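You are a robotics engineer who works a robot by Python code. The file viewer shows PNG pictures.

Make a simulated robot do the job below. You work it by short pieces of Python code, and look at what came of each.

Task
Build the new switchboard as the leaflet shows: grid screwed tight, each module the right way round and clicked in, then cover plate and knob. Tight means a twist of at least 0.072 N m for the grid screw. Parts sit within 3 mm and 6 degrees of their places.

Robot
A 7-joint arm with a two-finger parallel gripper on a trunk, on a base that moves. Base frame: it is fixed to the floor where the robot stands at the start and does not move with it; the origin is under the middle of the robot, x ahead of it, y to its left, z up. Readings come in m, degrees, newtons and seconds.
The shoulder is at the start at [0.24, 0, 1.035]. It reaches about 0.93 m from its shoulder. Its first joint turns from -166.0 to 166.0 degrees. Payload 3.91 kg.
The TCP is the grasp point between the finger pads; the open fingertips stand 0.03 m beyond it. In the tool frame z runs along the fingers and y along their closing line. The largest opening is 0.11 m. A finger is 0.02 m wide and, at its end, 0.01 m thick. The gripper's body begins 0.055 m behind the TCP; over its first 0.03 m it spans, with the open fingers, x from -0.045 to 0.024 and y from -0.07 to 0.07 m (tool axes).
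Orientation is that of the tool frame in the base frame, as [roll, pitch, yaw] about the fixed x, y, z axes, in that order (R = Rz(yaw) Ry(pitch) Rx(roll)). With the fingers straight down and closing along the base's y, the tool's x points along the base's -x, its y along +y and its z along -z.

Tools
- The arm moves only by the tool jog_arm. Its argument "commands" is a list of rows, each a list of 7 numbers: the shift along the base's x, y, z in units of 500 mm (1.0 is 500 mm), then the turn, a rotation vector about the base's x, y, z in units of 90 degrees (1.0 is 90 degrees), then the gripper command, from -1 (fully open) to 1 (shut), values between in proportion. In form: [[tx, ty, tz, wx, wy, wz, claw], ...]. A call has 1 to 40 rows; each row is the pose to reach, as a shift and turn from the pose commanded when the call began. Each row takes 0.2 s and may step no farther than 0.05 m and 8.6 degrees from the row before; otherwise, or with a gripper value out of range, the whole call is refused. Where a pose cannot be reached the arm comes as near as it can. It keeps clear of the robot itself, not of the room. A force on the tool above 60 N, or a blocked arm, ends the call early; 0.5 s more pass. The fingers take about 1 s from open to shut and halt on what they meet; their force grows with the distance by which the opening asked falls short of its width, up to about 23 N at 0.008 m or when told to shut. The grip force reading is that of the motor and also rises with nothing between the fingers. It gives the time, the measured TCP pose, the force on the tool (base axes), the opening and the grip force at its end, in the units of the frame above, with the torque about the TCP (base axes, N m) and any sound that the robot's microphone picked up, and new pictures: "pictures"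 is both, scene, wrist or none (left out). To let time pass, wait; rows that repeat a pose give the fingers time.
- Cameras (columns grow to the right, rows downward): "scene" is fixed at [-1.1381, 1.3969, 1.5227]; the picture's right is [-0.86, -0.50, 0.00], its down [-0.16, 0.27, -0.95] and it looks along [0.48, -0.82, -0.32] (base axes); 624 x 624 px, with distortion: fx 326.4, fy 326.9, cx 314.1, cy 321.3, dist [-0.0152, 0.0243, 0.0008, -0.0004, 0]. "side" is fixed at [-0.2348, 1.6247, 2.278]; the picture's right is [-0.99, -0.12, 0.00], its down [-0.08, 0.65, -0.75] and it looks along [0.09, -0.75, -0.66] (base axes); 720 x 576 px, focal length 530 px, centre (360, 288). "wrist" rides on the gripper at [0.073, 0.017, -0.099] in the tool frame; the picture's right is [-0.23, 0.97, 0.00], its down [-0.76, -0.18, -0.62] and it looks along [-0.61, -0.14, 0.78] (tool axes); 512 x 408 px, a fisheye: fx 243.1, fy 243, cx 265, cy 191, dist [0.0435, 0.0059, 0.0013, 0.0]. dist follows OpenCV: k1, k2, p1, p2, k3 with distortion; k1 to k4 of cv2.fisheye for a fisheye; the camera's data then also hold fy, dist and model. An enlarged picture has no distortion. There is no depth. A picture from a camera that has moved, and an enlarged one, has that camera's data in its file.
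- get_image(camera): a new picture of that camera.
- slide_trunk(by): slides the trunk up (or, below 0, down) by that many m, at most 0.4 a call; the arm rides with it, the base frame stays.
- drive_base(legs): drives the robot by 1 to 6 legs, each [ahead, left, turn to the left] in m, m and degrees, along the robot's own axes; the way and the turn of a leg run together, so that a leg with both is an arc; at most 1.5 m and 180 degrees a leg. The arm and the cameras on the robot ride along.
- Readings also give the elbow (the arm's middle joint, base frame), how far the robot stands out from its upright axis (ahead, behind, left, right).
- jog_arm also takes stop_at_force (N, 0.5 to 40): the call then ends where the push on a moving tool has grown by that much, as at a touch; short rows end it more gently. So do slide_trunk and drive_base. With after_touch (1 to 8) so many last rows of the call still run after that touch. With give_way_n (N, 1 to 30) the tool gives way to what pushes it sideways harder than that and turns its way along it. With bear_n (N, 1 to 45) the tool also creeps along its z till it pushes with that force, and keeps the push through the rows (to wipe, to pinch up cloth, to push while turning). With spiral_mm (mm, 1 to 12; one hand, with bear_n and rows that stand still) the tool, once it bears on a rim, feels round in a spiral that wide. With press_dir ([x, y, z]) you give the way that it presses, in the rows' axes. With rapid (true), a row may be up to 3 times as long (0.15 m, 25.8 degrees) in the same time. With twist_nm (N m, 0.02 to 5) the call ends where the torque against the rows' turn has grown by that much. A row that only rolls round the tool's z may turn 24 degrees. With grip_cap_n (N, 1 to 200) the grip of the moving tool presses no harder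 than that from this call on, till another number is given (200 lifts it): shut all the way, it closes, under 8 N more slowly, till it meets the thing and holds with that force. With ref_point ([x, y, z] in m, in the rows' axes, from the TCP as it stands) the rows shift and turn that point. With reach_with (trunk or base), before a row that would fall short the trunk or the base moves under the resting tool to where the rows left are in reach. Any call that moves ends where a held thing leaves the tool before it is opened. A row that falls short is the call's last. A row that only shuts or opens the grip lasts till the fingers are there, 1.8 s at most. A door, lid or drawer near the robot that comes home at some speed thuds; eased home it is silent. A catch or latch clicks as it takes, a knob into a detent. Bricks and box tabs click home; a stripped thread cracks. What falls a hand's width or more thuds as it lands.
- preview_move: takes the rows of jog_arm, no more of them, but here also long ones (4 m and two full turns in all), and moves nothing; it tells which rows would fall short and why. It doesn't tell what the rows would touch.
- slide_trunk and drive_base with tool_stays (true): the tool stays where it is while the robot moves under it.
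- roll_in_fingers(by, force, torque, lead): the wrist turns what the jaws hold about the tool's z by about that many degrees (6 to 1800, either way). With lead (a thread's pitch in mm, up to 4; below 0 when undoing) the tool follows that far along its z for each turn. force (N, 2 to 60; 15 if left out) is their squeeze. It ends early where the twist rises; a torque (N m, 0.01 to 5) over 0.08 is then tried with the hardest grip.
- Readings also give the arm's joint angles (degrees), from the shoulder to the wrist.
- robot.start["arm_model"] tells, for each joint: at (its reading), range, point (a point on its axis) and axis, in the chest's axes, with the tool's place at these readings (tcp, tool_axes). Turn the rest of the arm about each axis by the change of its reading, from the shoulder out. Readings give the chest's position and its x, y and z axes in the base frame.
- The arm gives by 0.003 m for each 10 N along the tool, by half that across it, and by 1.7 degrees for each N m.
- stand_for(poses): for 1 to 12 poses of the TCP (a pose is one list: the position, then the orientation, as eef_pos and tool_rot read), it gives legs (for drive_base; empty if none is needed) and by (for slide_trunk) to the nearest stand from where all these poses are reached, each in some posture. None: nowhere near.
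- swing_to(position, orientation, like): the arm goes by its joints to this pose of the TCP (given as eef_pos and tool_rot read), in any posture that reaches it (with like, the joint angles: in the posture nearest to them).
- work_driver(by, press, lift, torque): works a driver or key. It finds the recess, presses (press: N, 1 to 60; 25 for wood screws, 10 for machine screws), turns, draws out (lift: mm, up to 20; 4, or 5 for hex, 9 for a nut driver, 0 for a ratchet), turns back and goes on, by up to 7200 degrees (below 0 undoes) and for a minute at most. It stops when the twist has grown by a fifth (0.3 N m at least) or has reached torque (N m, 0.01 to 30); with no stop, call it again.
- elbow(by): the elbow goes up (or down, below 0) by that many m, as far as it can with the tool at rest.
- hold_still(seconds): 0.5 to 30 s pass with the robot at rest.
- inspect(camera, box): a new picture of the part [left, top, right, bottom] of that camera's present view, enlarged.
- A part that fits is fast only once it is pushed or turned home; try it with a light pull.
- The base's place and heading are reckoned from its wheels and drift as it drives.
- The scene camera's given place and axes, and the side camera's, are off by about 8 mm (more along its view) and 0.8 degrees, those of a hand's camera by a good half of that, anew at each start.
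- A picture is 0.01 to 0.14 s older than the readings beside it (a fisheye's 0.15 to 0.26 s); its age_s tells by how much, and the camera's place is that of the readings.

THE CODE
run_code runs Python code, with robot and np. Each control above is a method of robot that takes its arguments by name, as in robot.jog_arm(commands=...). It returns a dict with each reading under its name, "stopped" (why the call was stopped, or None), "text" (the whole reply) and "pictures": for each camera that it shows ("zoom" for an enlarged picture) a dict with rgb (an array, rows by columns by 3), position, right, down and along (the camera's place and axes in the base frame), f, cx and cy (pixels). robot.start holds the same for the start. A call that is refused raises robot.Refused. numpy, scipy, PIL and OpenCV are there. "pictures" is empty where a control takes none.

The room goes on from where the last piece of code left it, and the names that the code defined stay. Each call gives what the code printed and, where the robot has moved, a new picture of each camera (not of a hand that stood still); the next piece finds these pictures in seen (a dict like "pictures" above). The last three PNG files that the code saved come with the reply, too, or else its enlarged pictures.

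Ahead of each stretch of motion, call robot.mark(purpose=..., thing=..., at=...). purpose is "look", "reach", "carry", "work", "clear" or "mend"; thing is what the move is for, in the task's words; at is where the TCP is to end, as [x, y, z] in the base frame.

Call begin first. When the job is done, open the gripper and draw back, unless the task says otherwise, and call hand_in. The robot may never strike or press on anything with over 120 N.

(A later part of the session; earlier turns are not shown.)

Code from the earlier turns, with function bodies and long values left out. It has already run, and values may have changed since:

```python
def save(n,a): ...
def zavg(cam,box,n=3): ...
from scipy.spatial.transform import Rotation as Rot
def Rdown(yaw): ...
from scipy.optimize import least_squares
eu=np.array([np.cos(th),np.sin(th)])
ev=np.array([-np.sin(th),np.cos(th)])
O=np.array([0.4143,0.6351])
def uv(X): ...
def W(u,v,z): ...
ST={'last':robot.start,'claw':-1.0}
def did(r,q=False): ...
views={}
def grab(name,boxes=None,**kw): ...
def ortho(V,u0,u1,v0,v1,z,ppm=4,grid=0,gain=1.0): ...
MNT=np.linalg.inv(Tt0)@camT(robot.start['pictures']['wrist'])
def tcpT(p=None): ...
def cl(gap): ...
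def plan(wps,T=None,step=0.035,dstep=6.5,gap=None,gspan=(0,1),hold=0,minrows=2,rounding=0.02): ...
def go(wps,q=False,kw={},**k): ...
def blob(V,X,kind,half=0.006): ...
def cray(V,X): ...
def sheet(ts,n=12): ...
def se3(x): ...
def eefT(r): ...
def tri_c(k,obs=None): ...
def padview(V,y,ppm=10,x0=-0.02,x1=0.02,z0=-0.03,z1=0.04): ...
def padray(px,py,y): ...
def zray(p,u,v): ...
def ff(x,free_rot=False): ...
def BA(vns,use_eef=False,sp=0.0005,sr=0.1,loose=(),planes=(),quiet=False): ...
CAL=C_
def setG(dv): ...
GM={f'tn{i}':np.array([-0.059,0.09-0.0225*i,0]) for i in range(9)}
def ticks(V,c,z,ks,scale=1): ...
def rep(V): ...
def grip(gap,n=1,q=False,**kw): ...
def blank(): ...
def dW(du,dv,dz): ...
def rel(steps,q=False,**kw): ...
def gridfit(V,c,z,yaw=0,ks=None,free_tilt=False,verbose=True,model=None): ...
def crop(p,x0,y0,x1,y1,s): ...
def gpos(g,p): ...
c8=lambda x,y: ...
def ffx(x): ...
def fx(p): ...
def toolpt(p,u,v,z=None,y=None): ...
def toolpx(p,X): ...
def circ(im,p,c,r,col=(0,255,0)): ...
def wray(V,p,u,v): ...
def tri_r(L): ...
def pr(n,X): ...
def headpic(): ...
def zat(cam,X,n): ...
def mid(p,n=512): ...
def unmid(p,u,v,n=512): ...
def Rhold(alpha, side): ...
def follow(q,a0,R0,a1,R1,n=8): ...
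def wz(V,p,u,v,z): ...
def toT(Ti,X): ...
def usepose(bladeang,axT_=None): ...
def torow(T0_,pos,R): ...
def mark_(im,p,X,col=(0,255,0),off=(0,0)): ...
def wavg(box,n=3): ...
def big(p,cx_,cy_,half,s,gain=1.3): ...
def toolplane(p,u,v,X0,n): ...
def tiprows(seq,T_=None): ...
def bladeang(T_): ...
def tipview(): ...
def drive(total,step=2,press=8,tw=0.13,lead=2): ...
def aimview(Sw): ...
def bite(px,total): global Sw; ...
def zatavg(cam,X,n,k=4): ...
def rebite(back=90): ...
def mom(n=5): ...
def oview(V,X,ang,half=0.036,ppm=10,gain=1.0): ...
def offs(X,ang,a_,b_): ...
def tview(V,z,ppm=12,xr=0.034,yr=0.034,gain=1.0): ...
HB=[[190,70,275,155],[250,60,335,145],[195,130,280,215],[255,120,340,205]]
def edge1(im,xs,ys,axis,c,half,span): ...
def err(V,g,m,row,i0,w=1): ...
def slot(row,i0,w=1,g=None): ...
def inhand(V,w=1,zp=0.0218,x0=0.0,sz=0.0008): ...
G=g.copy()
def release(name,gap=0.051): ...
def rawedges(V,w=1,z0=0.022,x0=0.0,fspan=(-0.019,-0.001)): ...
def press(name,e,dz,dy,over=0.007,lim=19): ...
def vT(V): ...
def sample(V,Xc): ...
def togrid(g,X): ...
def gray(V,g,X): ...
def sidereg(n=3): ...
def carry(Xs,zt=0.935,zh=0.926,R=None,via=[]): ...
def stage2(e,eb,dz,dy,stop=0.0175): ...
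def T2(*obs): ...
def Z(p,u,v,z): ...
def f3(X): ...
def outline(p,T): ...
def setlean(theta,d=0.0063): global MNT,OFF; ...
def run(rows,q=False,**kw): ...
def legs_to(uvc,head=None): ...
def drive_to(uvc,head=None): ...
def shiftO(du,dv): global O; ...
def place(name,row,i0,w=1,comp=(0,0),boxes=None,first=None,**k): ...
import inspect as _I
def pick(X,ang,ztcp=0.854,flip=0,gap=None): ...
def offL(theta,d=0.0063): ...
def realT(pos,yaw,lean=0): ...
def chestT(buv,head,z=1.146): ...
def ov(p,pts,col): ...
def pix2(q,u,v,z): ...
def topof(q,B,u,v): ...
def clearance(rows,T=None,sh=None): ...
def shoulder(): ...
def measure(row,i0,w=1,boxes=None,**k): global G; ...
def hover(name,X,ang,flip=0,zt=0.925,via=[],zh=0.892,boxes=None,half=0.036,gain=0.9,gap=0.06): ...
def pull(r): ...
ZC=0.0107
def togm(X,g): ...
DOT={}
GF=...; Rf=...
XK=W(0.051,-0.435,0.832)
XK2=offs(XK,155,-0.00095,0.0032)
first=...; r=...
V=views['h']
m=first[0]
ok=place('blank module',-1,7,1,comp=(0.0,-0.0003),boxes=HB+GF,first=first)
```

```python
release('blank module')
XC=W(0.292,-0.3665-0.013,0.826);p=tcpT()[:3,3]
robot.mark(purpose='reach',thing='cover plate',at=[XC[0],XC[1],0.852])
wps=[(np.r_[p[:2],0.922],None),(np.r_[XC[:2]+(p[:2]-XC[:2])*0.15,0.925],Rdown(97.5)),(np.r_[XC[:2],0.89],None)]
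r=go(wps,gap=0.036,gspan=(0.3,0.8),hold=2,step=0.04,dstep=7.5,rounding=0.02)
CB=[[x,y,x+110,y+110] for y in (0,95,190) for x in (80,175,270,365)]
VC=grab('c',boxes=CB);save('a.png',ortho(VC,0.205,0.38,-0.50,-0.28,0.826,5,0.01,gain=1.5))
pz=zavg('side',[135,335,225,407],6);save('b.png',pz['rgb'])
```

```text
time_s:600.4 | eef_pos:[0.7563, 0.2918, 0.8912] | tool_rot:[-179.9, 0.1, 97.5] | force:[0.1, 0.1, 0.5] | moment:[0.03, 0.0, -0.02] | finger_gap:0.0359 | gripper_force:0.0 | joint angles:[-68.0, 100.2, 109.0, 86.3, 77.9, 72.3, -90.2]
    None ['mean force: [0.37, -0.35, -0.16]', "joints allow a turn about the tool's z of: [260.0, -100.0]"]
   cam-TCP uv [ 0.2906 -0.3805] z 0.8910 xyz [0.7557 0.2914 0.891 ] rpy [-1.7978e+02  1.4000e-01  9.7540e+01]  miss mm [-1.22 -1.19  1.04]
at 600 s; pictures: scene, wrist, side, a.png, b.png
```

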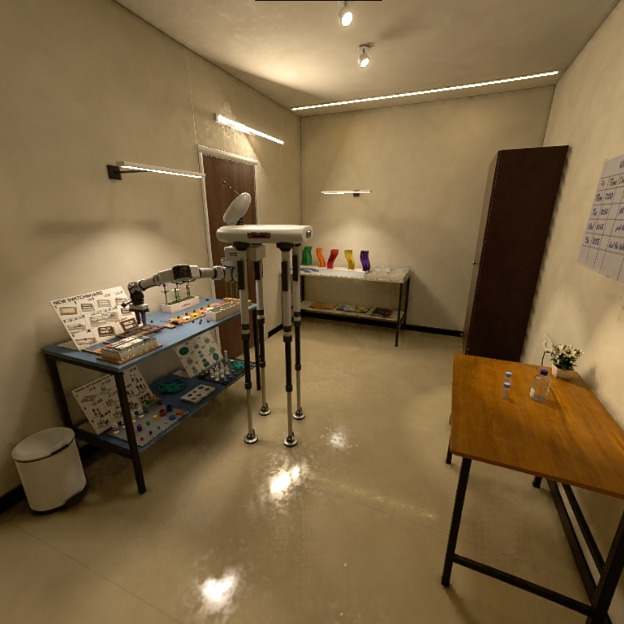

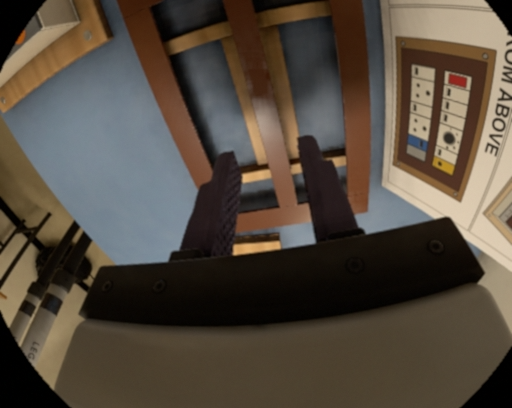

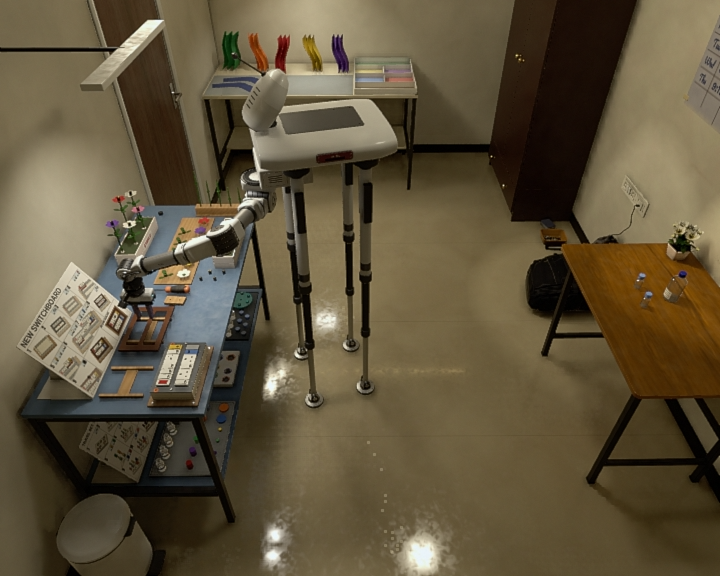

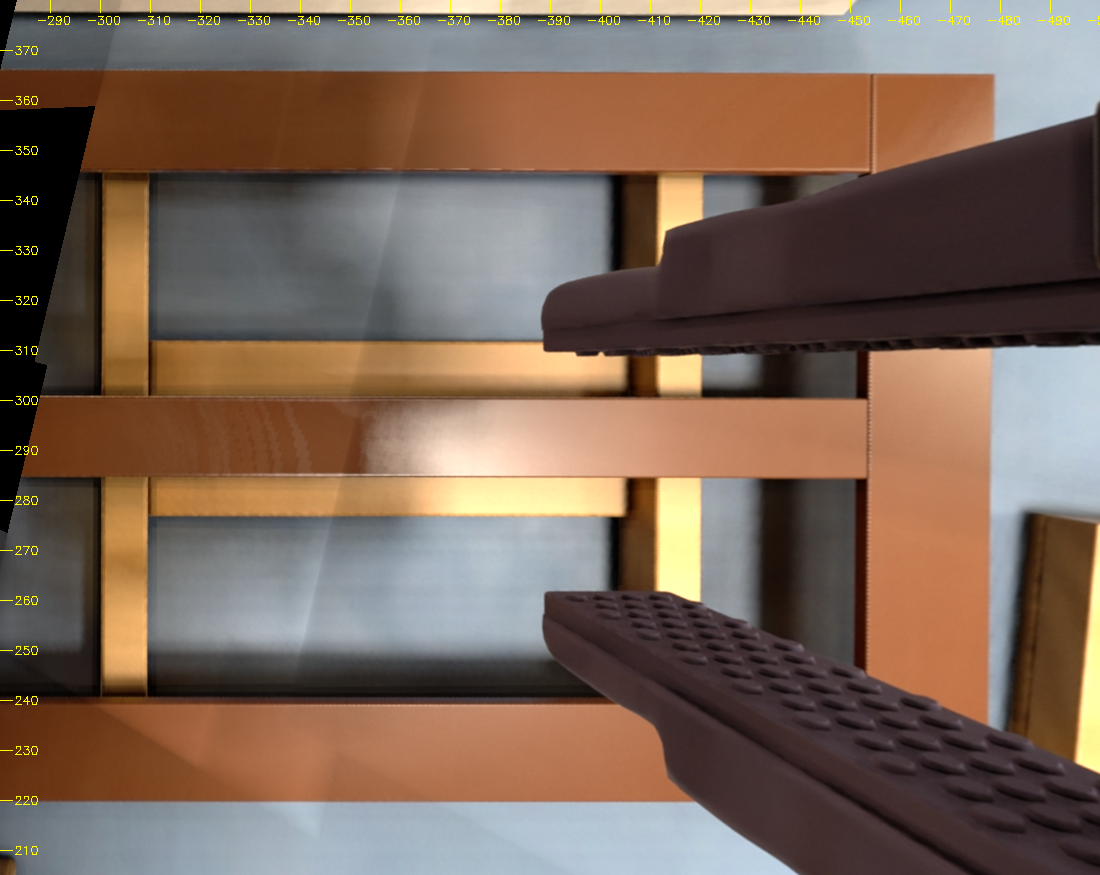

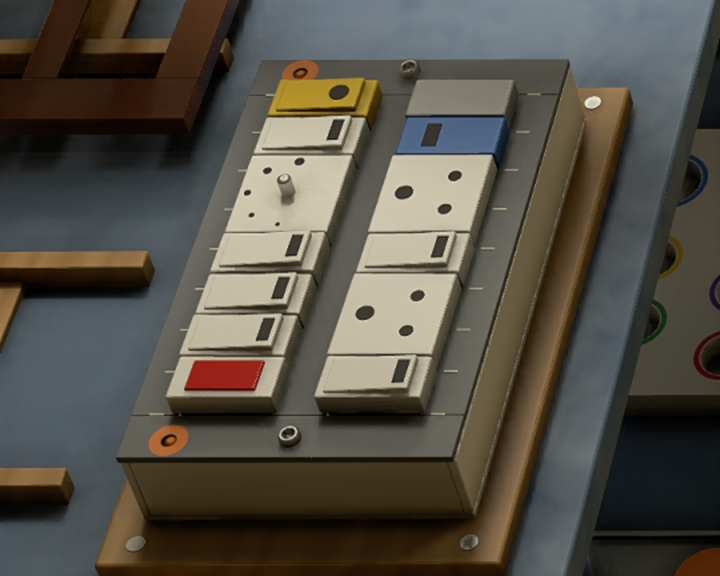

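```python
def prof_edge(V,axis,c,half,span,z,ppm=16):
    """edge along u (axis 0: returns u at v in span) or along v, in a top view at height z"""
    if axis==0: im=ortho(V,c-half,c+half,span[0],span[1],z,ppm).astype(float);prof=im.mean(1);t=c+half-np.arange(len(prof))/ppm/1000
    else: im=ortho(V,span[0],span[1],c-half,c+half,z,ppm).astype(float);prof=im.mean(0);t=c+half-np.arange(len(prof))/ppm/1000
    from scipy.ndimage import gaussian_filter1d as gf
    d=np.linalg.norm(np.gradient(gf(np.log(prof+12),1.2,axis=0),axis=0),axis=1);d[:3]=d[-3:]=0;i=int(np.argmax(d));w=d[i-3:i+4]**2
    return (t[i-3:i+4]*w).sum()/w.sum(),d[i]
for c in (0.2200,0.2400,0.2847,0.3006,0.3456,0.3657):
    print(c,[round(prof_edge(VC,0,c,0.002,(v-0.004,v+0.004),0.826)[0]*1000,2) for v in (-0.315,-0.335,-0.36,-0.38,-0.395,-0.44)])
save('a.png',np.hstack([ortho(VC,0.215,0.305,-0.34,-0.32,0.826,10,0.005,gain=1.5),ortho(VC,0.280,0.370,-0.34,-0.32,0.826,10,0.005,gain=1.5),ortho(VC,0.230,0.320,-0.485,-0.44,0.826,10,0.005,gain=1.5)]))
pc=zatavg('side',W(0.292,-0.32,0.82),70,8);save('b.png',np.clip(pc['rgb']*1.5,0,255).astype(np.uint8))
Vs=dict(fixed='side',p=zavg('side',[140,337,215,397],10));save('c.png',ortho(Vs,0.035,0.185,-0.26,-0.03,0.8553+0.0104,5,0.01,gain=1.1))
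```

```text
0.22 [np.float64(219.87), np.float64(219.81), np.float64(219.75), np.float64(219.76), np.float64(219.76), np.float64(221.49)]
0.24 [np.float64(240.76), np.float64(240.7), np.float64(240.69), np.float64(240.67), np.float64(239.26), np.float64(241.31)]
0.2847 [np.float64(284.67), np.float64(285.43), np.float64(284.91), np.float64(284.92), np.float64(284.54), np.float64(284.32)]
0.3006 [np.float64(300.56), np.float64(299.84), np.float64(300.25), np.float64(300.19), np.float64(300.15), np.float64(300.59)]
0.3456 [np.float64(345.54), np.float64(345.42), np.float64(346.14), np.float64(346.1), np.float64(346.04), np.float64(345.84)]
0.3657 [np.float64(365.93), np.float64(365.84), np.float64(365.75), np.float64(365.72), np.float64(365.65), np.float64(365.44)]
at 600 s; pictures: a.png, b.png, c.png
```

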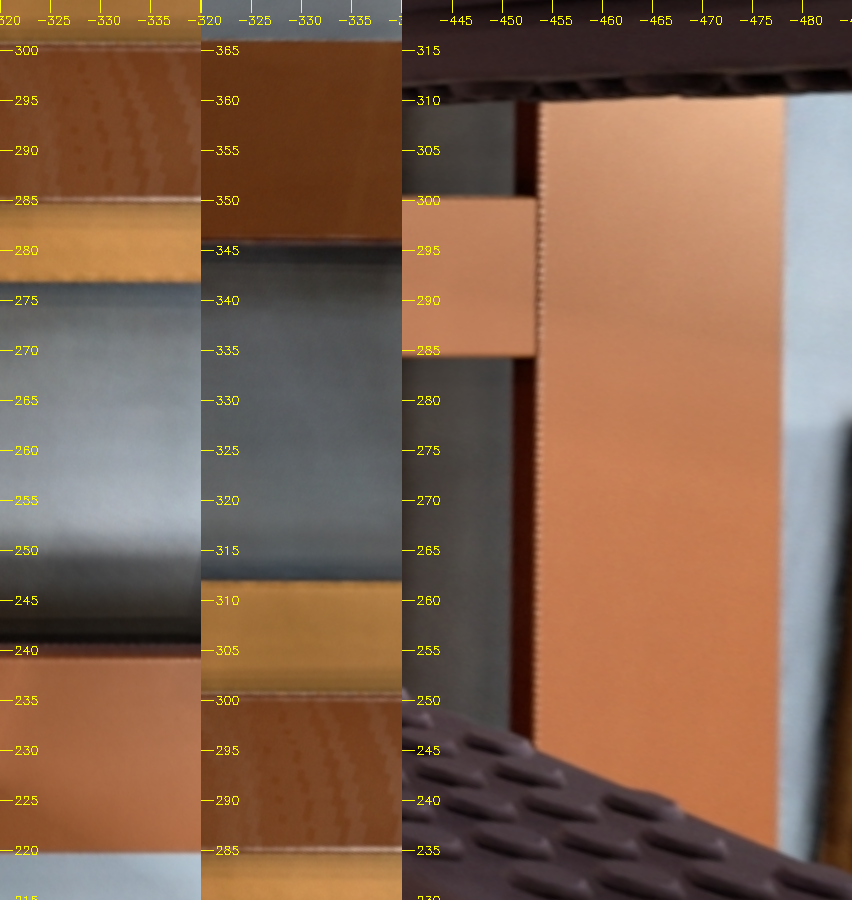

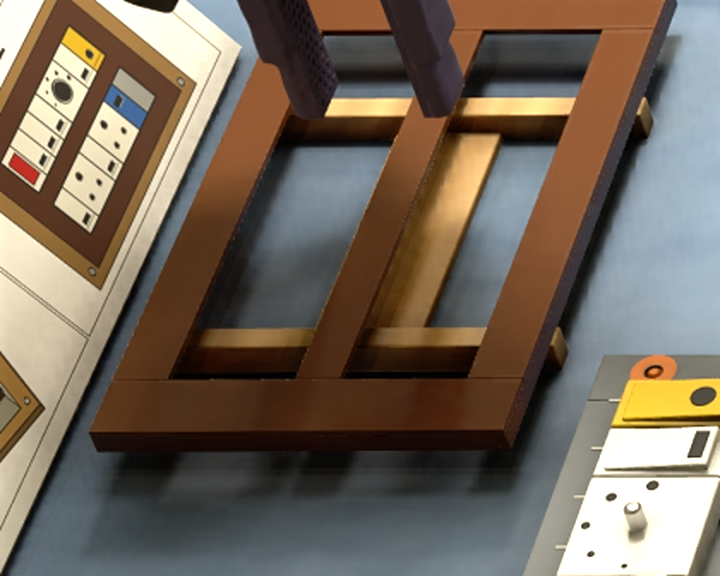

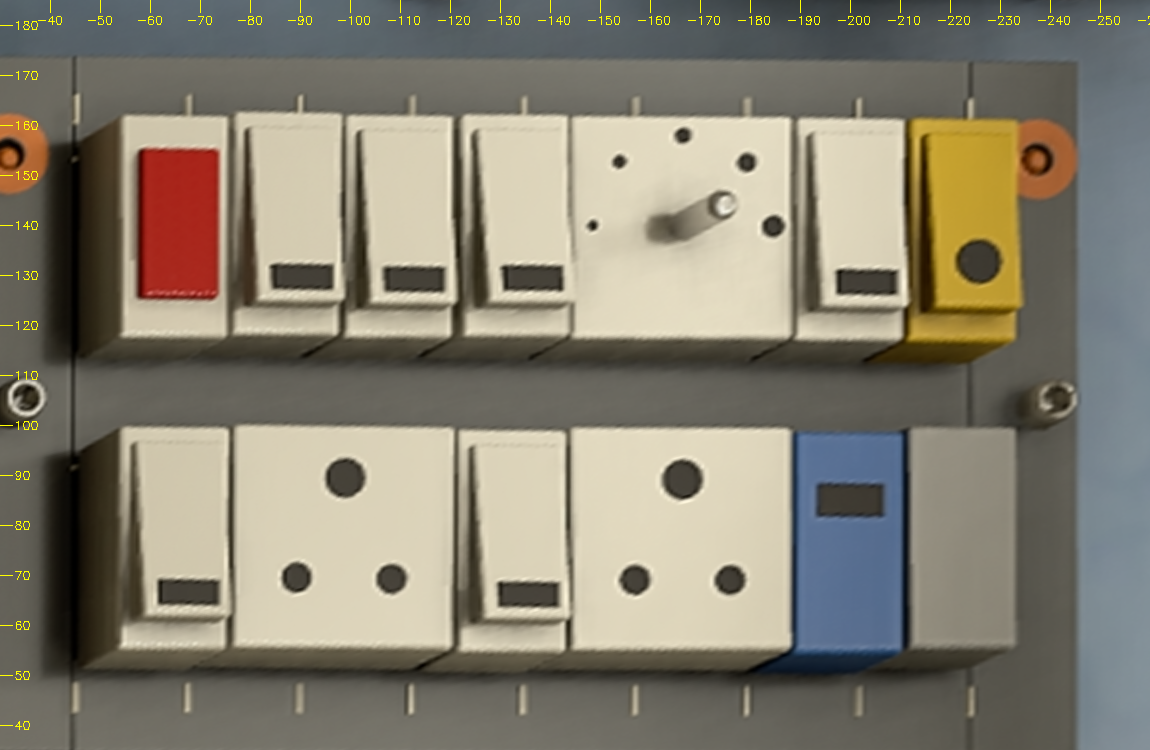

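```python
from scipy.ndimage import gaussian_filter1d as gf
def tedge(V,z,axis,c,half,span,ppm=16):
    """edge in the tool frame on plane z. axis 1: y of an edge along x over span; axis 0: x of an edge along y"""
    t=c+np.arange(-half,half,0.001/ppm);s=np.linspace(span[0],span[1],40);A_,B_=np.meshgrid(t,s,indexing='ij')
    P=np.stack([B_,A_,np.full_like(A_,z)] if axis==1 else [A_,B_,np.full_like(A_,z)],-1);Tm=MNT@CAL
    prof=sample(V,(P-Tm[:3,3])@Tm[:3,:3]).astype(float).mean(1)
    d=np.linalg.norm(np.gradient(gf(np.log(prof+12),1.5,axis=0),axis=0),axis=1);d[:4]=d[-4:]=0;i=int(np.argmax(d));w=d[i-3:i+4]**2
    return (t[i-3:i+4]*w).sum()/w.sum(),d[i]
CW=0.1474/2;CE_=0.1158
def coverfit(V,x0,half=0.0025,verbose=True):
    """x0=(x,y,z,yaw deg,pitch deg) of the plate's top centre in the tool frame"""
    x=np.array(x0,float);cam=(MNT@CAL)[:3,3]
    def toP(x,P):
        R=Rot.from_euler('yz',[x[4],x[3]],degrees=True).as_matrix();return (P-x[:3])@R,(cam-x[:3])@R
    for it in range(2):
        ob=[];hh=half if it==0 else 0.001
        for yy in (CW,-CW):
            for xx in (0.06,0.045,0.03,0.015,0,-0.02,-0.04):
                zz=x[2]-np.radians(x[4])*(xx-x[0]);c=x[1]+yy+np.radians(x[3])*(xx-x[0]);e,s=tedge(V,zz,1,c,hh,(xx-0.004,xx+0.004))
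                if s>0.03 and abs(e-c)<hh*0.72: ob.append((np.array([xx,e,zz]),1,yy))
        for yy in (-0.012,0.004):
            zz=x[2]+np.radians(x[4])*CE_;c=x[0]-CE_;e,s=tedge(V,zz,0,c,hh*1.5,(yy-0.003,yy+0.003))
            if s>0.02: ob.append((np.array([e,yy,zz]),0,-CE_))
        def res(x):
            o=[]
            for P,ax,val in ob:
                q,cc=toP(x,P);q=cc+(q-cc)*(0-cc[2])/(q[2]-cc[2]);o.append((q[ax]-val)/0.00008)
            return np.r_[o,(x[0]-x0[0])/0.005,x[4]/2]
        s=least_squares(res,x,x_scale=[.001,.001,.001,.1,.1],loss='cauchy');x=s.x
    if verbose: print('plate in tool',(x[:3]*1000).round(2),'yaw,pitch',x[3:].round(3),'n',len(ob),sum(o[1]==0 for o in ob),'res',s.fun.round(1))
    return x
XC=W(0.29245,-0.3771,0.8514)
r=go([(np.r_[XC[:2],0.868],Rdown(97.5-0.15)),(XC,None)],step=0.012,rounding=0.008,hold=2)
VC2=grab('c2',boxes=CB);T=tcpT();c_=np.linalg.inv(T)@np.r_[W(0.29245,-0.3641,0.8244),1];print(c_)
xc=coverfit(VC2,[c_[0],c_[1],c_[2],0,0])
save('a.png',np.clip(tview(VC2,xc[2],ppm=5,xr=0.11,yr=0.085)[0]*1.4,0,255).astype(np.uint8))
```

```text
time_s:602.2 | eef_pos:[0.7563, 0.2962, 0.8512] | tool_rot:[-179.9, 0.1, 97.5] | force:[1.0, 0.4, 0.1] | moment:[0.01, 0.0, 0.03] | finger_gap:0.0359 | gripper_force:0.0 | joint angles:[-66.9, 96.9, 111.6, 84.2, 80.2, 69.6, -89.7]
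    None ['mean force: [-0.33, 0.1, -0.42]', "joints allow a turn about the tool's z of: [260.0, -80.0]"]
   cam-TCP uv [ 0.2934 -0.3756] z 0.8517 xyz [0.7578 0.2967 0.8517] rpy [-1.7983e+02  1.1000e-01  9.7540e+01]  miss mm [0.73 1.63 0.29]
[ 1.15370429e-02 -8.50081142e-04  2.72675055e-02  1.00000000e+00]
plate in tool [11.54  0.52 27.31] yaw,pitch [0.201 0.235] n 14 0 res [-0.1  0.2  0.  -0.1 -0.1  0.   0.   0.5 -0.1 -0.7 -0.1  0.1  0.1  0.
 -0.   0.1]
at 602 s; pictures: scene, wrist, side, a.png
```

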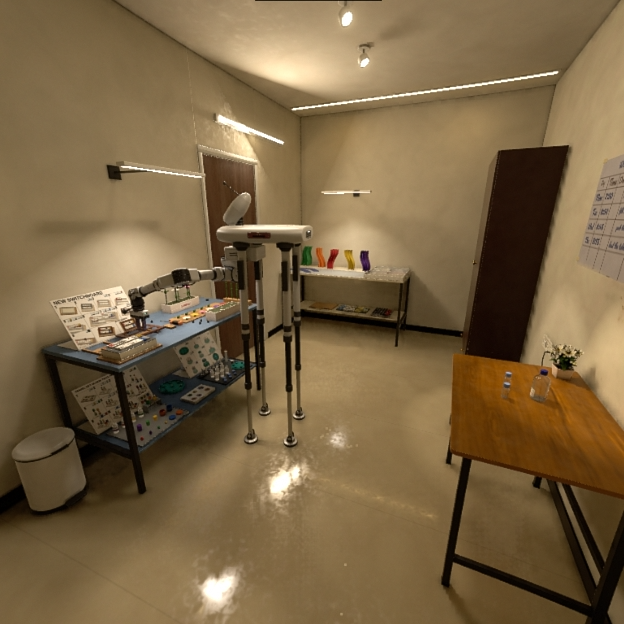

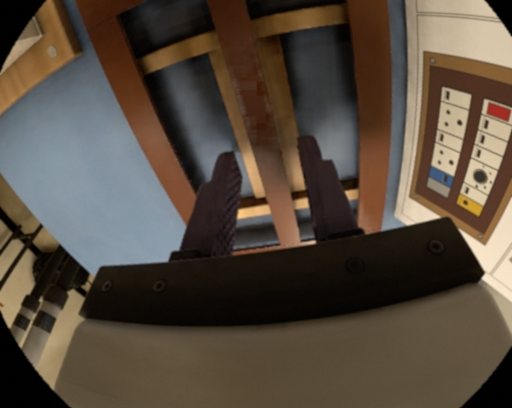

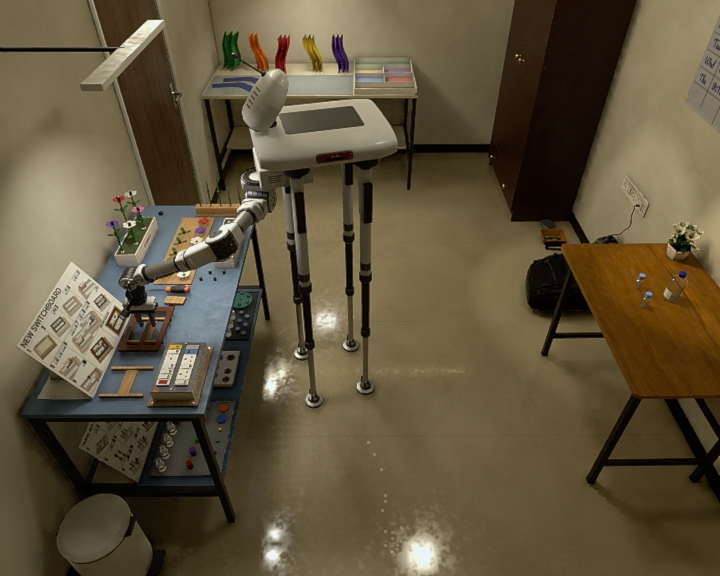

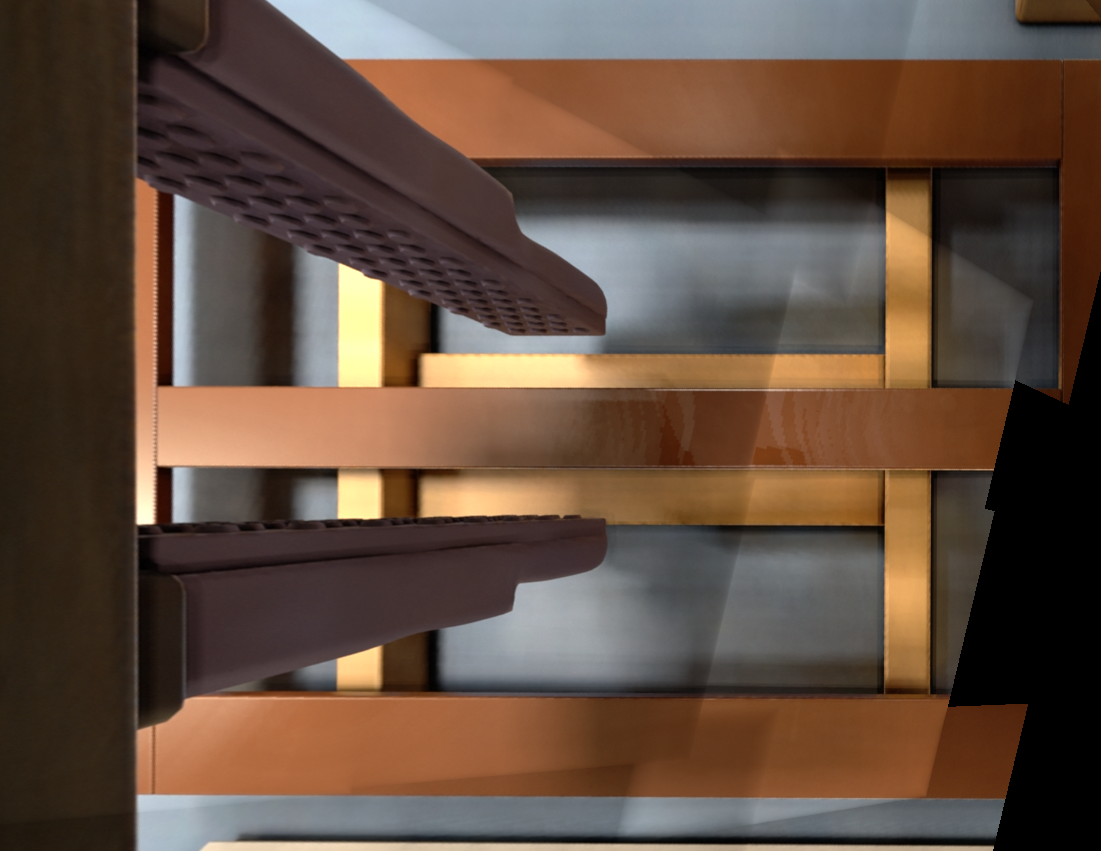

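```python
r=rel([(0.0004,0,-0.0007,0,0.03),(0.0004,0,-0.0007,0,0.018)],q=True);r=grip(0.004,q=True);print(r['finger_gap'],r['gripper_force'],r['force'])
CE_=0.0905
src=_I.getsource(coverfit).replace("for yy in (-0.012,0.004):\n            zz=x[2]+np.radians(x[4])*CE_;c=x[0]-CE_;e,s=tedge(V,zz,0,c,hh*1.5,(yy-0.003,yy+0.003))\n            if s>0.02: ob.append((np.array([e,yy,zz]),0,-CE_))",
 "for yy in (-0.045,-0.03,-0.018):\n            zz=x[2]-np.radians(x[4])*CE_;c=x[0]+CE_;e,s=tedge(V,zz,0,c,hh,(yy-0.003,yy+0.003))\n            if s>0.02: ob.append((np.array([e,yy,zz]),0,CE_))")
exec(src)
print(coverfit(VC2,xc))
V3=grab('c3',boxes=CB);xc3=coverfit(V3,[xc[0],0,xc[2]-0.0007,0,0.2])
if 0.013<r['finger_gap']<0.018 and xc3[2]<0.0276:
    S=gpos(G,[0,0,0]);robot.mark(purpose='carry',thing='cover plate',at=[S[0],S[1]-0.012,0.896])
    p=tcpT()[:3,3];tu,tv=0.1085,-0.1443-xc3[0]
    w_=[(np.r_[p[:2],0.875],None),(W(0.275,-0.372,0.925),None),(W(0.14,-0.19,0.94),Rdown(97.5-0.35)),(W(tu,tv,0.935),None),(W(tu,tv,0.925),None)]
    rw=plan(w_,step=0.028,dstep=7.5,rounding=0.015,hold=2);pv=robot.preview_move(commands=rw[:40])['text'];print(len(rw),pv)
    r=run(rw);V4=grab('c4',boxes=CB);xc4=coverfit(V4,xc3)
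    save('a.png',np.clip(tview(V4,xc4[2],ppm=5,xr=0.11,yr=0.085)[0]*1.2,0,255).astype(np.uint8))
```

```text
0.0154 22.8 [0.0, 0.0, -0.7]
plate in tool [11.6   0.52 27.31] yaw,pitch [0.199 0.233] n 17 3 res [-0.   0.2  0.  -0.1 -0.1  0.   0.   0.5 -0.1 -0.7 -0.1  0.1  0.1  0.
 -8.   0.1  0.1  0.   0.1]
[0.01159583 0.00052297 0.02731161 0.19880315 0.23270308]
plate in tool [10.75  0.11 26.27] yaw,pitch [-0.275  0.234] n 17 3 res [-0.   0.1  0.  -0.1 -0.  -0.   0.   0.6 -0.1 -0.7 -0.1  0.1  0.1  0.1
 -0.3  8.   0.1 -0.2  0.1]
17 every row is in reach
time_s:607.8 | eef_pos:[0.5455, 0.4912, 0.9253] | tool_rot:[179.8, -0.3, 97.6] | force:[0.6, -0.8, -1.3] | moment:[-0.03, 0.01, 0.01] | finger_gap:0.0153 | gripper_force:23.3 | joint angles:[-83.4, 98.7, 107.7, 62.2, 73.8, 78.5, -51.3]
    None ['mean force: [0.1, 0.38, -0.73]', "joints allow a turn about the tool's z of: [220.0, -120.0]"]
plate in tool [10.73  0.08 26.18] yaw,pitch [-0.228  0.212] n 16 3 res [-0.   0.   0.   0.1 -0.1 -0.1  0.1  0.3 -0.3 -1.7  2.3  3.  -0.2  9.5
 -0.  -0.1 -0.   0.1]
at 608 s; pictures: scene, wrist, side, a.png
```

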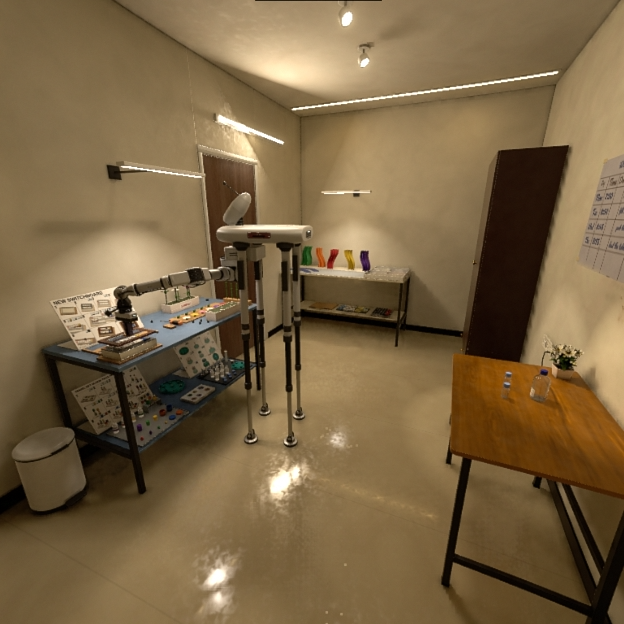

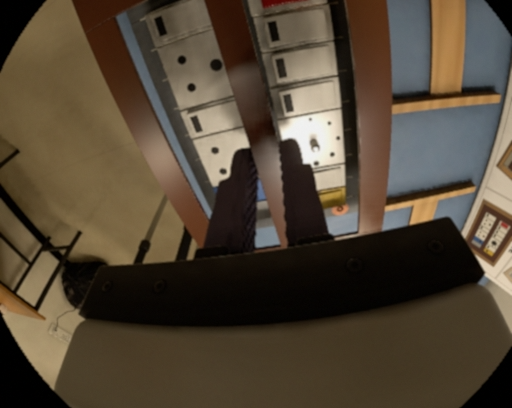

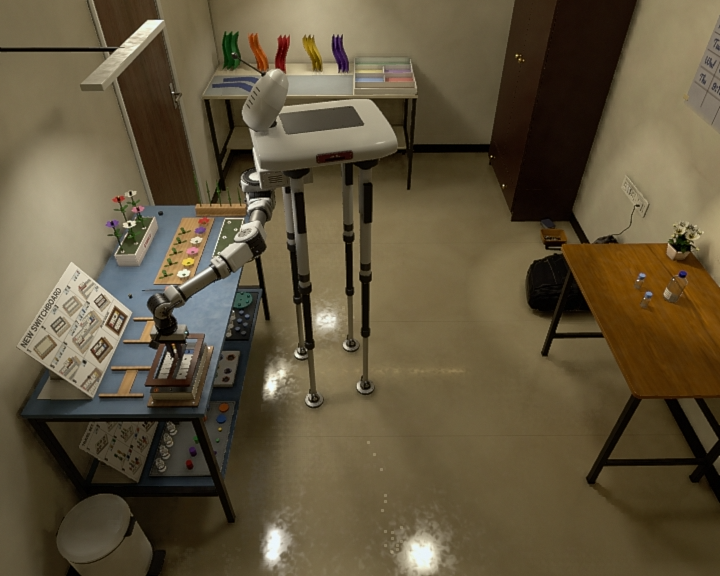

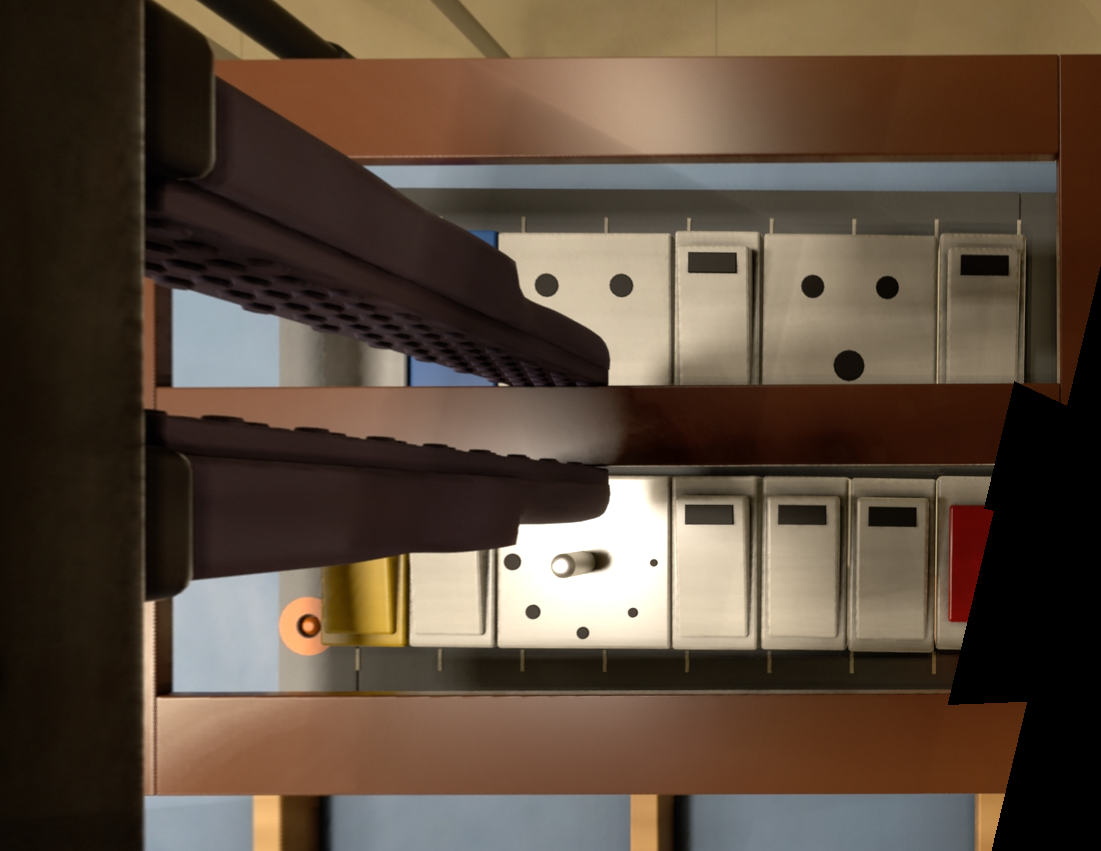

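```python
KF=[k for k in GM if k.startswith('tf') or k.startswith('dot')]
g=gridfit(V4,G[:2],G[2],G[3],ks=KF);g2=gridfit(V4,g[:2],g[2],g[3],ks=KF,free_tilt=True)
def gposT(g,p):
    R=Rot.from_euler('xyz',[g[4],g[5],g[3]],degrees=True);q=R.apply(p);return W(g[0]+q[0],g[1]+q[1],g[2]+q[2])
HOLE={};vs_=[]
for nm,v0 in (('s1',0.045),('s2',-0.0225)):
    for k,(du,dv) in dict(a=(0.0115,0),b=(-0.0085,0.0095),c=(-0.0085,-0.0095)).items():
        p_=np.array([-0.031+du,v0+dv,ZC]);X,vis,dia=blob(V4,gpos(g,p_),'dark',0.0065);vs_.append(vis)
        if X is not None and dia>5: HOLE[nm+k]=(togm(X,g),dia);print(nm+k,((togm(X,g)-p_)*1000).round(2),round(dia,2))
save('b.png',np.hstack(vs_))
def cerr(V,g,xc,tgt=(0.0001,-0.0002)):
    T=tcpT(V['full']);c=T[:3,:3]@xc[:3]+T[:3,3];Rc=T[:3,:3]@Rot.from_euler('yz',[xc[4],xc[3]],degrees=True).as_matrix()
    a=Rc[:,0];ang=np.degrees(np.arctan2(a[:2]@ev,a[:2]@eu))-90;S=gpos(g,[*tgt,0]);e=uv(S)-uv(c)
    print('plate to place',(e*1000).round(2),'top above grid',round((c[2]-S[2])*1000,2),'yaw err',round(g[3]-ang,3),'slopes (left end up, far side up)',np.degrees(Rc[2,:2]).round(2));return e,c[2]-S[2],g[3]-ang
e,dz,dy=cerr(V4,g,xc4);G=g.copy()
save('a.png',ortho(V4,0.045,0.175,-0.24,-0.04,g[2]+0.0104,5,0.01,gain=1.0))
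```

```text
grid [ 109.09 -144.37  853.23] yaw 0.096 tilt  n 7 ['tf7', 'tf8', 'dot0', 'dot1', 'dot2', 'dot3', 'dot4'] rms 1.5
grid [ 109.39 -143.05  853.6 ] yaw -0.438 tilt [ 1.046 -1.938] n 8 ['tf1', 'tf7', 'tf8', 'dot0', 'dot1', 'dot2', 'dot3', 'dot4'] rms 1.87
s1a [0.32 1.15 0.  ] 7.88
s1b [0.25 1.57 0.  ] 5.87
s1c [-0.02  1.38  0.  ] 5.88
s2b [-0.23  0.75  0.  ] 5.98
s2c [-0.3   0.61  0.  ] 5.96
plate to place [-0.66 -0.85] top above grid 45.23 yaw err -0.175 slopes (left end up, far side up) [0.47 0.24]
at 608 s; pictures: b.png, a.png
```

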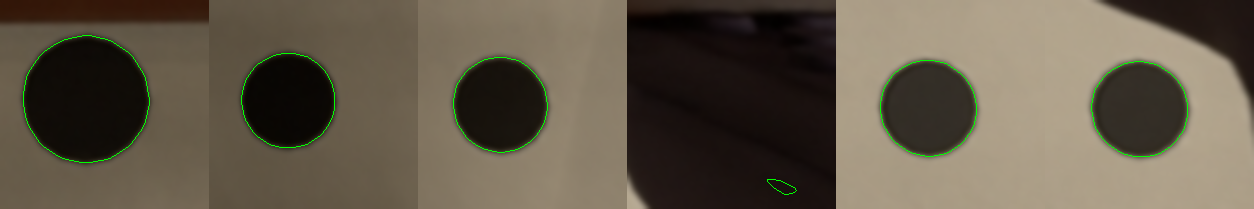

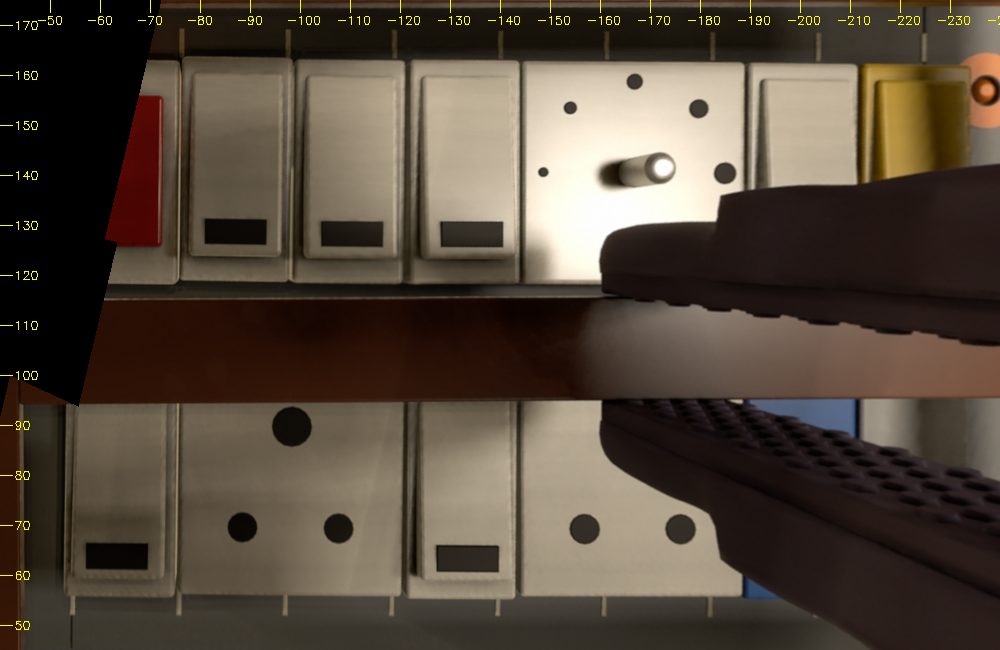

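```python
def tickend(V,g,s,i):
    v0=0.09-0.0225*i;a=np.arange(0.0590,0.0650,0.00005);b=np.arange(-0.003,0.003,0.00005)
    R=Rot.from_euler('xyz',[g[4],g[5],g[3]],degrees=True).as_matrix();A_,B_=np.meshgrid(a,b,indexing='ij');Q=np.stack([s*A_,v0+B_,0*A_],-1)@R.T+g[:3]
    X=np.stack([O[0]+Q[...,0]*eu[0]+Q[...,1]*ev[0],O[1]+Q[...,0]*eu[1]+Q[...,1]*ev[1],Q[...,2]],-1);T=vT(V)
    im=sample(V,(X-T[:3,3])@T[:3,:3]).astype(float).mean(-1)
    pr_=gf(im[(a>0.0595)&(a<0.061)].mean(0),1.5);bg=np.median(pr_);k=int(np.argmax(pr_))
    if pr_[k]-bg<12 or k<20 or k>len(b)-20: return None
    w=np.clip(pr_[k-18:k+19]-bg-0.3*(pr_[k]-bg),0,None);bc=(b[k-18:k+19]*w).sum()/w.sum();k=int(np.argmin(abs(b-bc)))
    pl=gf(im[:,k-4:k+5].mean(1),2);d=-np.gradient(pl);d[:8]=d[-8:]=0;j=int(np.argmax(d));w=np.clip(d[j-6:j+7],0,None)**2;ac=(a[j-6:j+7]*w).sum()/w.sum()
    return gposT(g,[s*ac,v0+bc,0])
def tickfit(V,g,free=True,ks=None):
    g=np.array(g,float)
    for it in range(3):
        ob=[]
        for s,i in (ks or [(s,i) for s in (1,-1) for i in range(9)]):
            X=tickend(V,g,s,i);p_=np.array([s*0.062,0.09-0.0225*i,0])
            if X is not None and (it==0 or np.linalg.norm(X-gposT(g,p_))<0.0005): ob.append((p_,cray(V,X),(s,i)))
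        s_=least_squares(lambda x:np.r_[np.concatenate([(cray(V,gposT(x,p_))-d)/0.0003 for p_,d,_ in ob]),x[4:]/(5 if free else 0.001)],g,x_scale=[.001,.001,.001,.1,.1,.1],loss='cauchy');g=s_.x
    print('ticks',(g[:3]*1000).round(2),g[3:].round(3),len(ob),[o[2] for o in ob],'rms',np.sqrt(np.mean(s_.fun**2)).round(2));return g
g=tickfit(V4,[0.1088,-0.1440,0.855,-0.3,0,0]);g_l=tickfit(V4,g*[1,1,1,1,0,0],free=False)
def togmT(V,X,g,z):
    T=vT(V);R=Rot.from_euler('xyz',[g[4],g[5],g[3]],degrees=True).as_matrix();f_=lambda X:(np.r_[uv(X),X[2]]-g[:3])@R
    c=f_(T[:3,3]);q=f_(X);return c+(q-c)*(z-c[2])/(q[2]-c[2])
LM={}
for nm,v0 in (('s1',0.045),('s2',-0.0225)):
    for k,(du,dv) in dict(a=(0.0115,0),b=(-0.0085,0.0095),c=(-0.0085,-0.0095)).items():
        p_=np.array([-0.031+du,v0+dv,ZC]);X,vis,dia=blob(V4,gposT(g,p_),'dark',0.0065)
        if X is not None and dia>5: LM[nm+k]=(togmT(V4,X,g,ZC),dia,0.0065);print(nm+k,((LM[nm+k][0]-p_)*1000).round(2),round(dia,2))
for k in DOT:
    X,vis,dia=blob(V4,gposT(g,DOT[k]),'dark',0.0038)
    if X is not None: LM[k]=(togmT(V4,X,g,ZC),dia,0.0038);print(k,((LM[k][0]-DOT[k])*1000).round(2),round(dia,2))
cerr(V4,g,xc4);cerr(V4,g_l,xc4)
```

```text
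ticks [ 109.52 -143.16  854.44] [-0.284  0.209 -0.008] 15 [(1, 1), (1, 2), (1, 3), (1, 4), (1, 5), (1, 6), (1, 7), (1, 8), (-1, 0), (-1, 1), (-1, 2), (-1, 3), (-1, 4), (-1, 5), (-1, 6)] rms 0.42
ticks [ 109.49 -143.14  854.39] [-0.26  0.    0.  ] 15 [(1, 1), (1, 2), (1, 3), (1, 4), (1, 5), (1, 6), (1, 7), (1, 8), (-1, 0), (-1, 1), (-1, 2), (-1, 3), (-1, 4), (-1, 5), (-1, 6)] rms 0.97
s1a [-0.09 -0.01 -0.  ] 7.8
s1b [-0.04  0.19 -0.  ] 5.81
s1c [-0.21  0.16 -0.  ] 5.82
s2b [-0.16 -0.13 -0.  ] 5.92
s2c [-0.12 -0.18 -0.  ] 5.91
dot0 [-0.47 -0.33 -0.  ] 1.9
dot1 [-0.54 -0.32 -0.  ] 2.5
dot2 [-0.59 -0.3  -0.  ] 3.13
dot3 [-0.59 -0.25 -0.  ] 3.72
dot4 [-0.54 -0.25 -0.  ] 4.31
plate to place [-0.24  0.36] top above grid 44.02 yaw err -0.555 slopes (left end up, far side up) [0.47 0.24]
plate to place [-0.26  0.38] top above grid 44.07 yaw err -0.531 slopes (left end up, far side up) [0.47 0.24]
at 608 s; pictures: none, as the robot has not moved
```

```python
def gedge(V,g,axis,c,half,span,z):
    t=c+np.arange(-half,half,0.00005);s=np.linspace(span[0],span[1],40);A_,B_=np.meshgrid(t,s,indexing='ij')
    R=Rot.from_euler('xyz',[g[4],g[5],g[3]],degrees=True).as_matrix();Q=np.stack([A_,B_,0*A_+z] if axis==0 else [B_,A_,0*A_+z],-1)@R.T+g[:3]
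    X=np.stack([O[0]+Q[...,0]*eu[0]+Q[...,1]*ev[0],O[1]+Q[...,0]*eu[1]+Q[...,1]*ev[1],Q[...,2]],-1);T=vT(V)
    prof=sample(V,(X-T[:3,3])@T[:3,:3]).astype(float).mean(1)
    d=np.linalg.norm(np.gradient(gf(prof,2,axis=0),axis=0),axis=1);d[:5]=d[-5:]=0;i=int(np.argmax(d));w=d[i-4:i+5]**2
    return (t[i-4:i+5]*w).sum()/w.sum()
for i in range(8):
    v0=0.09-0.0225*(i+0.5);sp=(v0-0.006,v0+0.006) if i else (v0-0.008,v0-0.005)
    print(i,[round((gedge(V4,g,0,c,0.0018,sp,0.0103)-c)*1000,2) for c in (0.053,0.009,-0.053)])
print('ends',round(gedge(V4,g,1,0.08975,0.002,(-0.051,-0.049),0.0103)*1000,2),round(gedge(V4,g,1,-0.08975,0.002,(0.048,0.051),0.0103)*1000,2))
print('bar/rails in tool',[[round(tedge(V4,xc4[2]-np.radians(xc4[4])*(xx-xc4[0]),1,c,0.0012,(xx-0.004,xx+0.004))[0]*1000-xc4[1]*1000-np.radians(xc4[3])*(xx-xc4[0])*1000,2) for xx in (0.03,0.06)] for c in (-0.0539,-0.0081,0.0081,0.0539)])
```

```text
0 [np.float64(-0.13), np.float64(-0.59), np.float64(-0.61)]
1 [np.float64(0.61), np.float64(0.1), np.float64(-0.06)]
2 [np.float64(0.14), np.float64(-0.21), np.float64(-0.24)]
3 [np.float64(0.24), np.float64(-0.19), np.float64(-0.76)]
4 [np.float64(0.1), np.float64(-0.14), np.float64(-0.15)]
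5 [np.float64(0.1), np.float64(1.37), np.float64(-0.1)]
6 [np.float64(-0.05), np.float64(-0.24), np.float64(-0.65)]
7 [np.float64(-0.07), np.float64(-1.48), np.float64(0.38)]
ends 90.05 -90.44
bar/rails in tool [[np.float64(-54.17), np.float64(-53.76)], [np.float64(-8.1), np.float64(-8.07)], [np.float64(7.89), np.float64(7.82)], [np.float64(52.99), np.float64(53.68)]]
at 608 s; pictures: none, as the robot has not moved
```

```python
def lmfit(V,g,sig=0.25):
    g=np.array(g,float);g[4:]=0
    for it in range(2):
        ob={}
        for k,(p_,dia0,half) in LM.items():
            X,vis,dia=blob(V,gposT(g,p_),'dark',half+0.001)
            if X is not None and abs(dia-dia0)<0.25 and (it==0 or np.linalg.norm(X-gposT(g,p_))<0.0005): ob[k]=cray(V,X)
        s_=least_squares(lambda x:np.r_[np.concatenate([(cray(V,gposT(x,LM[k][0]))-d)/0.0003 for k,d in ob.items()]),x[4:]/sig],g,x_scale=[.001,.001,.001,.1,.1,.1],loss='cauchy');g=s_.x
    print('marks',(g[:3]*1000).round(2),g[3:].round(3),list(ob),'rms',np.sqrt(np.mean(s_.fun**2)).round(2));return g
def cmeas(show=True):
    global gC,xcC,VCm
    VCm=grab('cm',boxes=CB);gC=lmfit(VCm,gC);xcC=coverfit(VCm,xcC,half=0.0015,verbose=False);print('plate in tool',(xcC[:3]*1000).round(2),xcC[3:].round(3))
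    if show: save('a.png',ortho(VCm,0.045,0.175,-0.245,-0.045,gC[2]+0.0104,6,0.01,gain=1.0))
    return cerr(VCm,gC,xcC,tgt=(0,-0.0002))
def cmove(e,dz,dy,tilt=0,n=4,hold=2,**kw):
    """shift the plate's centre by e, dz; turn by dy; raise its left end by tilt (deg)"""
    T=tcpT();ref=eefT(ST['last'])[:3,:3]@xcC[:3];rows=[];ax=np.r_[eu[:2],0]
    for i in range(1,n+1):
        f_=min(1,i/max(1,n*0.6));rv=(np.array([0,0,dy])+ax*tilt)*f_/90
        rows.append([*(dW(e[0]*f_,e[1]*f_,dz*i/n)/0.5),*rv,ST['claw']])
    rows=[[float(x) for x in w] for w in rows+[rows[-1]]*hold]
    r=robot.jog_arm(commands=rows,ref_point=[float(x) for x in ref],**kw);did(r,True);print('move',r['stopped'],r.get('mean force',r['force']),r['moment']);return r
gC=g.copy();xcC=xc4.copy();e,dz,dy=cerr(V4,lmfit(V4,g),xc4,tgt=(0,-0.0002))
r=cmove(e,-(dz-0.0195),dy,tilt=0.7,n=5,stop_at_force=4)
e,dz,dy=cmeas()
```

```text
marks [ 109.52 -143.16  854.43] [-0.279  0.19  -0.017] ['s1a', 's1b', 's1c', 's2b', 's2c', 'dot0', 'dot1', 'dot2', 'dot3', 'dot4'] rms 0.15
plate to place [-0.34  0.36] top above grid 44.03 yaw err -0.55 slopes (left end up, far side up) [0.47 0.24]
move None [0.74, 0.07, -0.85] [-0.01, 0.01, -0.04]
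marks [ 107.97 -143.06  855.42] [-0.297  0.029  0.019] ['s1a', 's1b', 's1c', 's2b', 'dot0', 'dot1', 'dot2', 'dot3', 'dot4'] rms 0.24
plate in tool [10.7   0.09 26.18] [-0.207  0.21 ]
plate to place [-0.7 -0.3] top above grid 19.9 yaw err -0.02 slopes (left end up, far side up) [ 0.76 -0.  ]
at 609 s; pictures: scene, wrist, side, a.png
```

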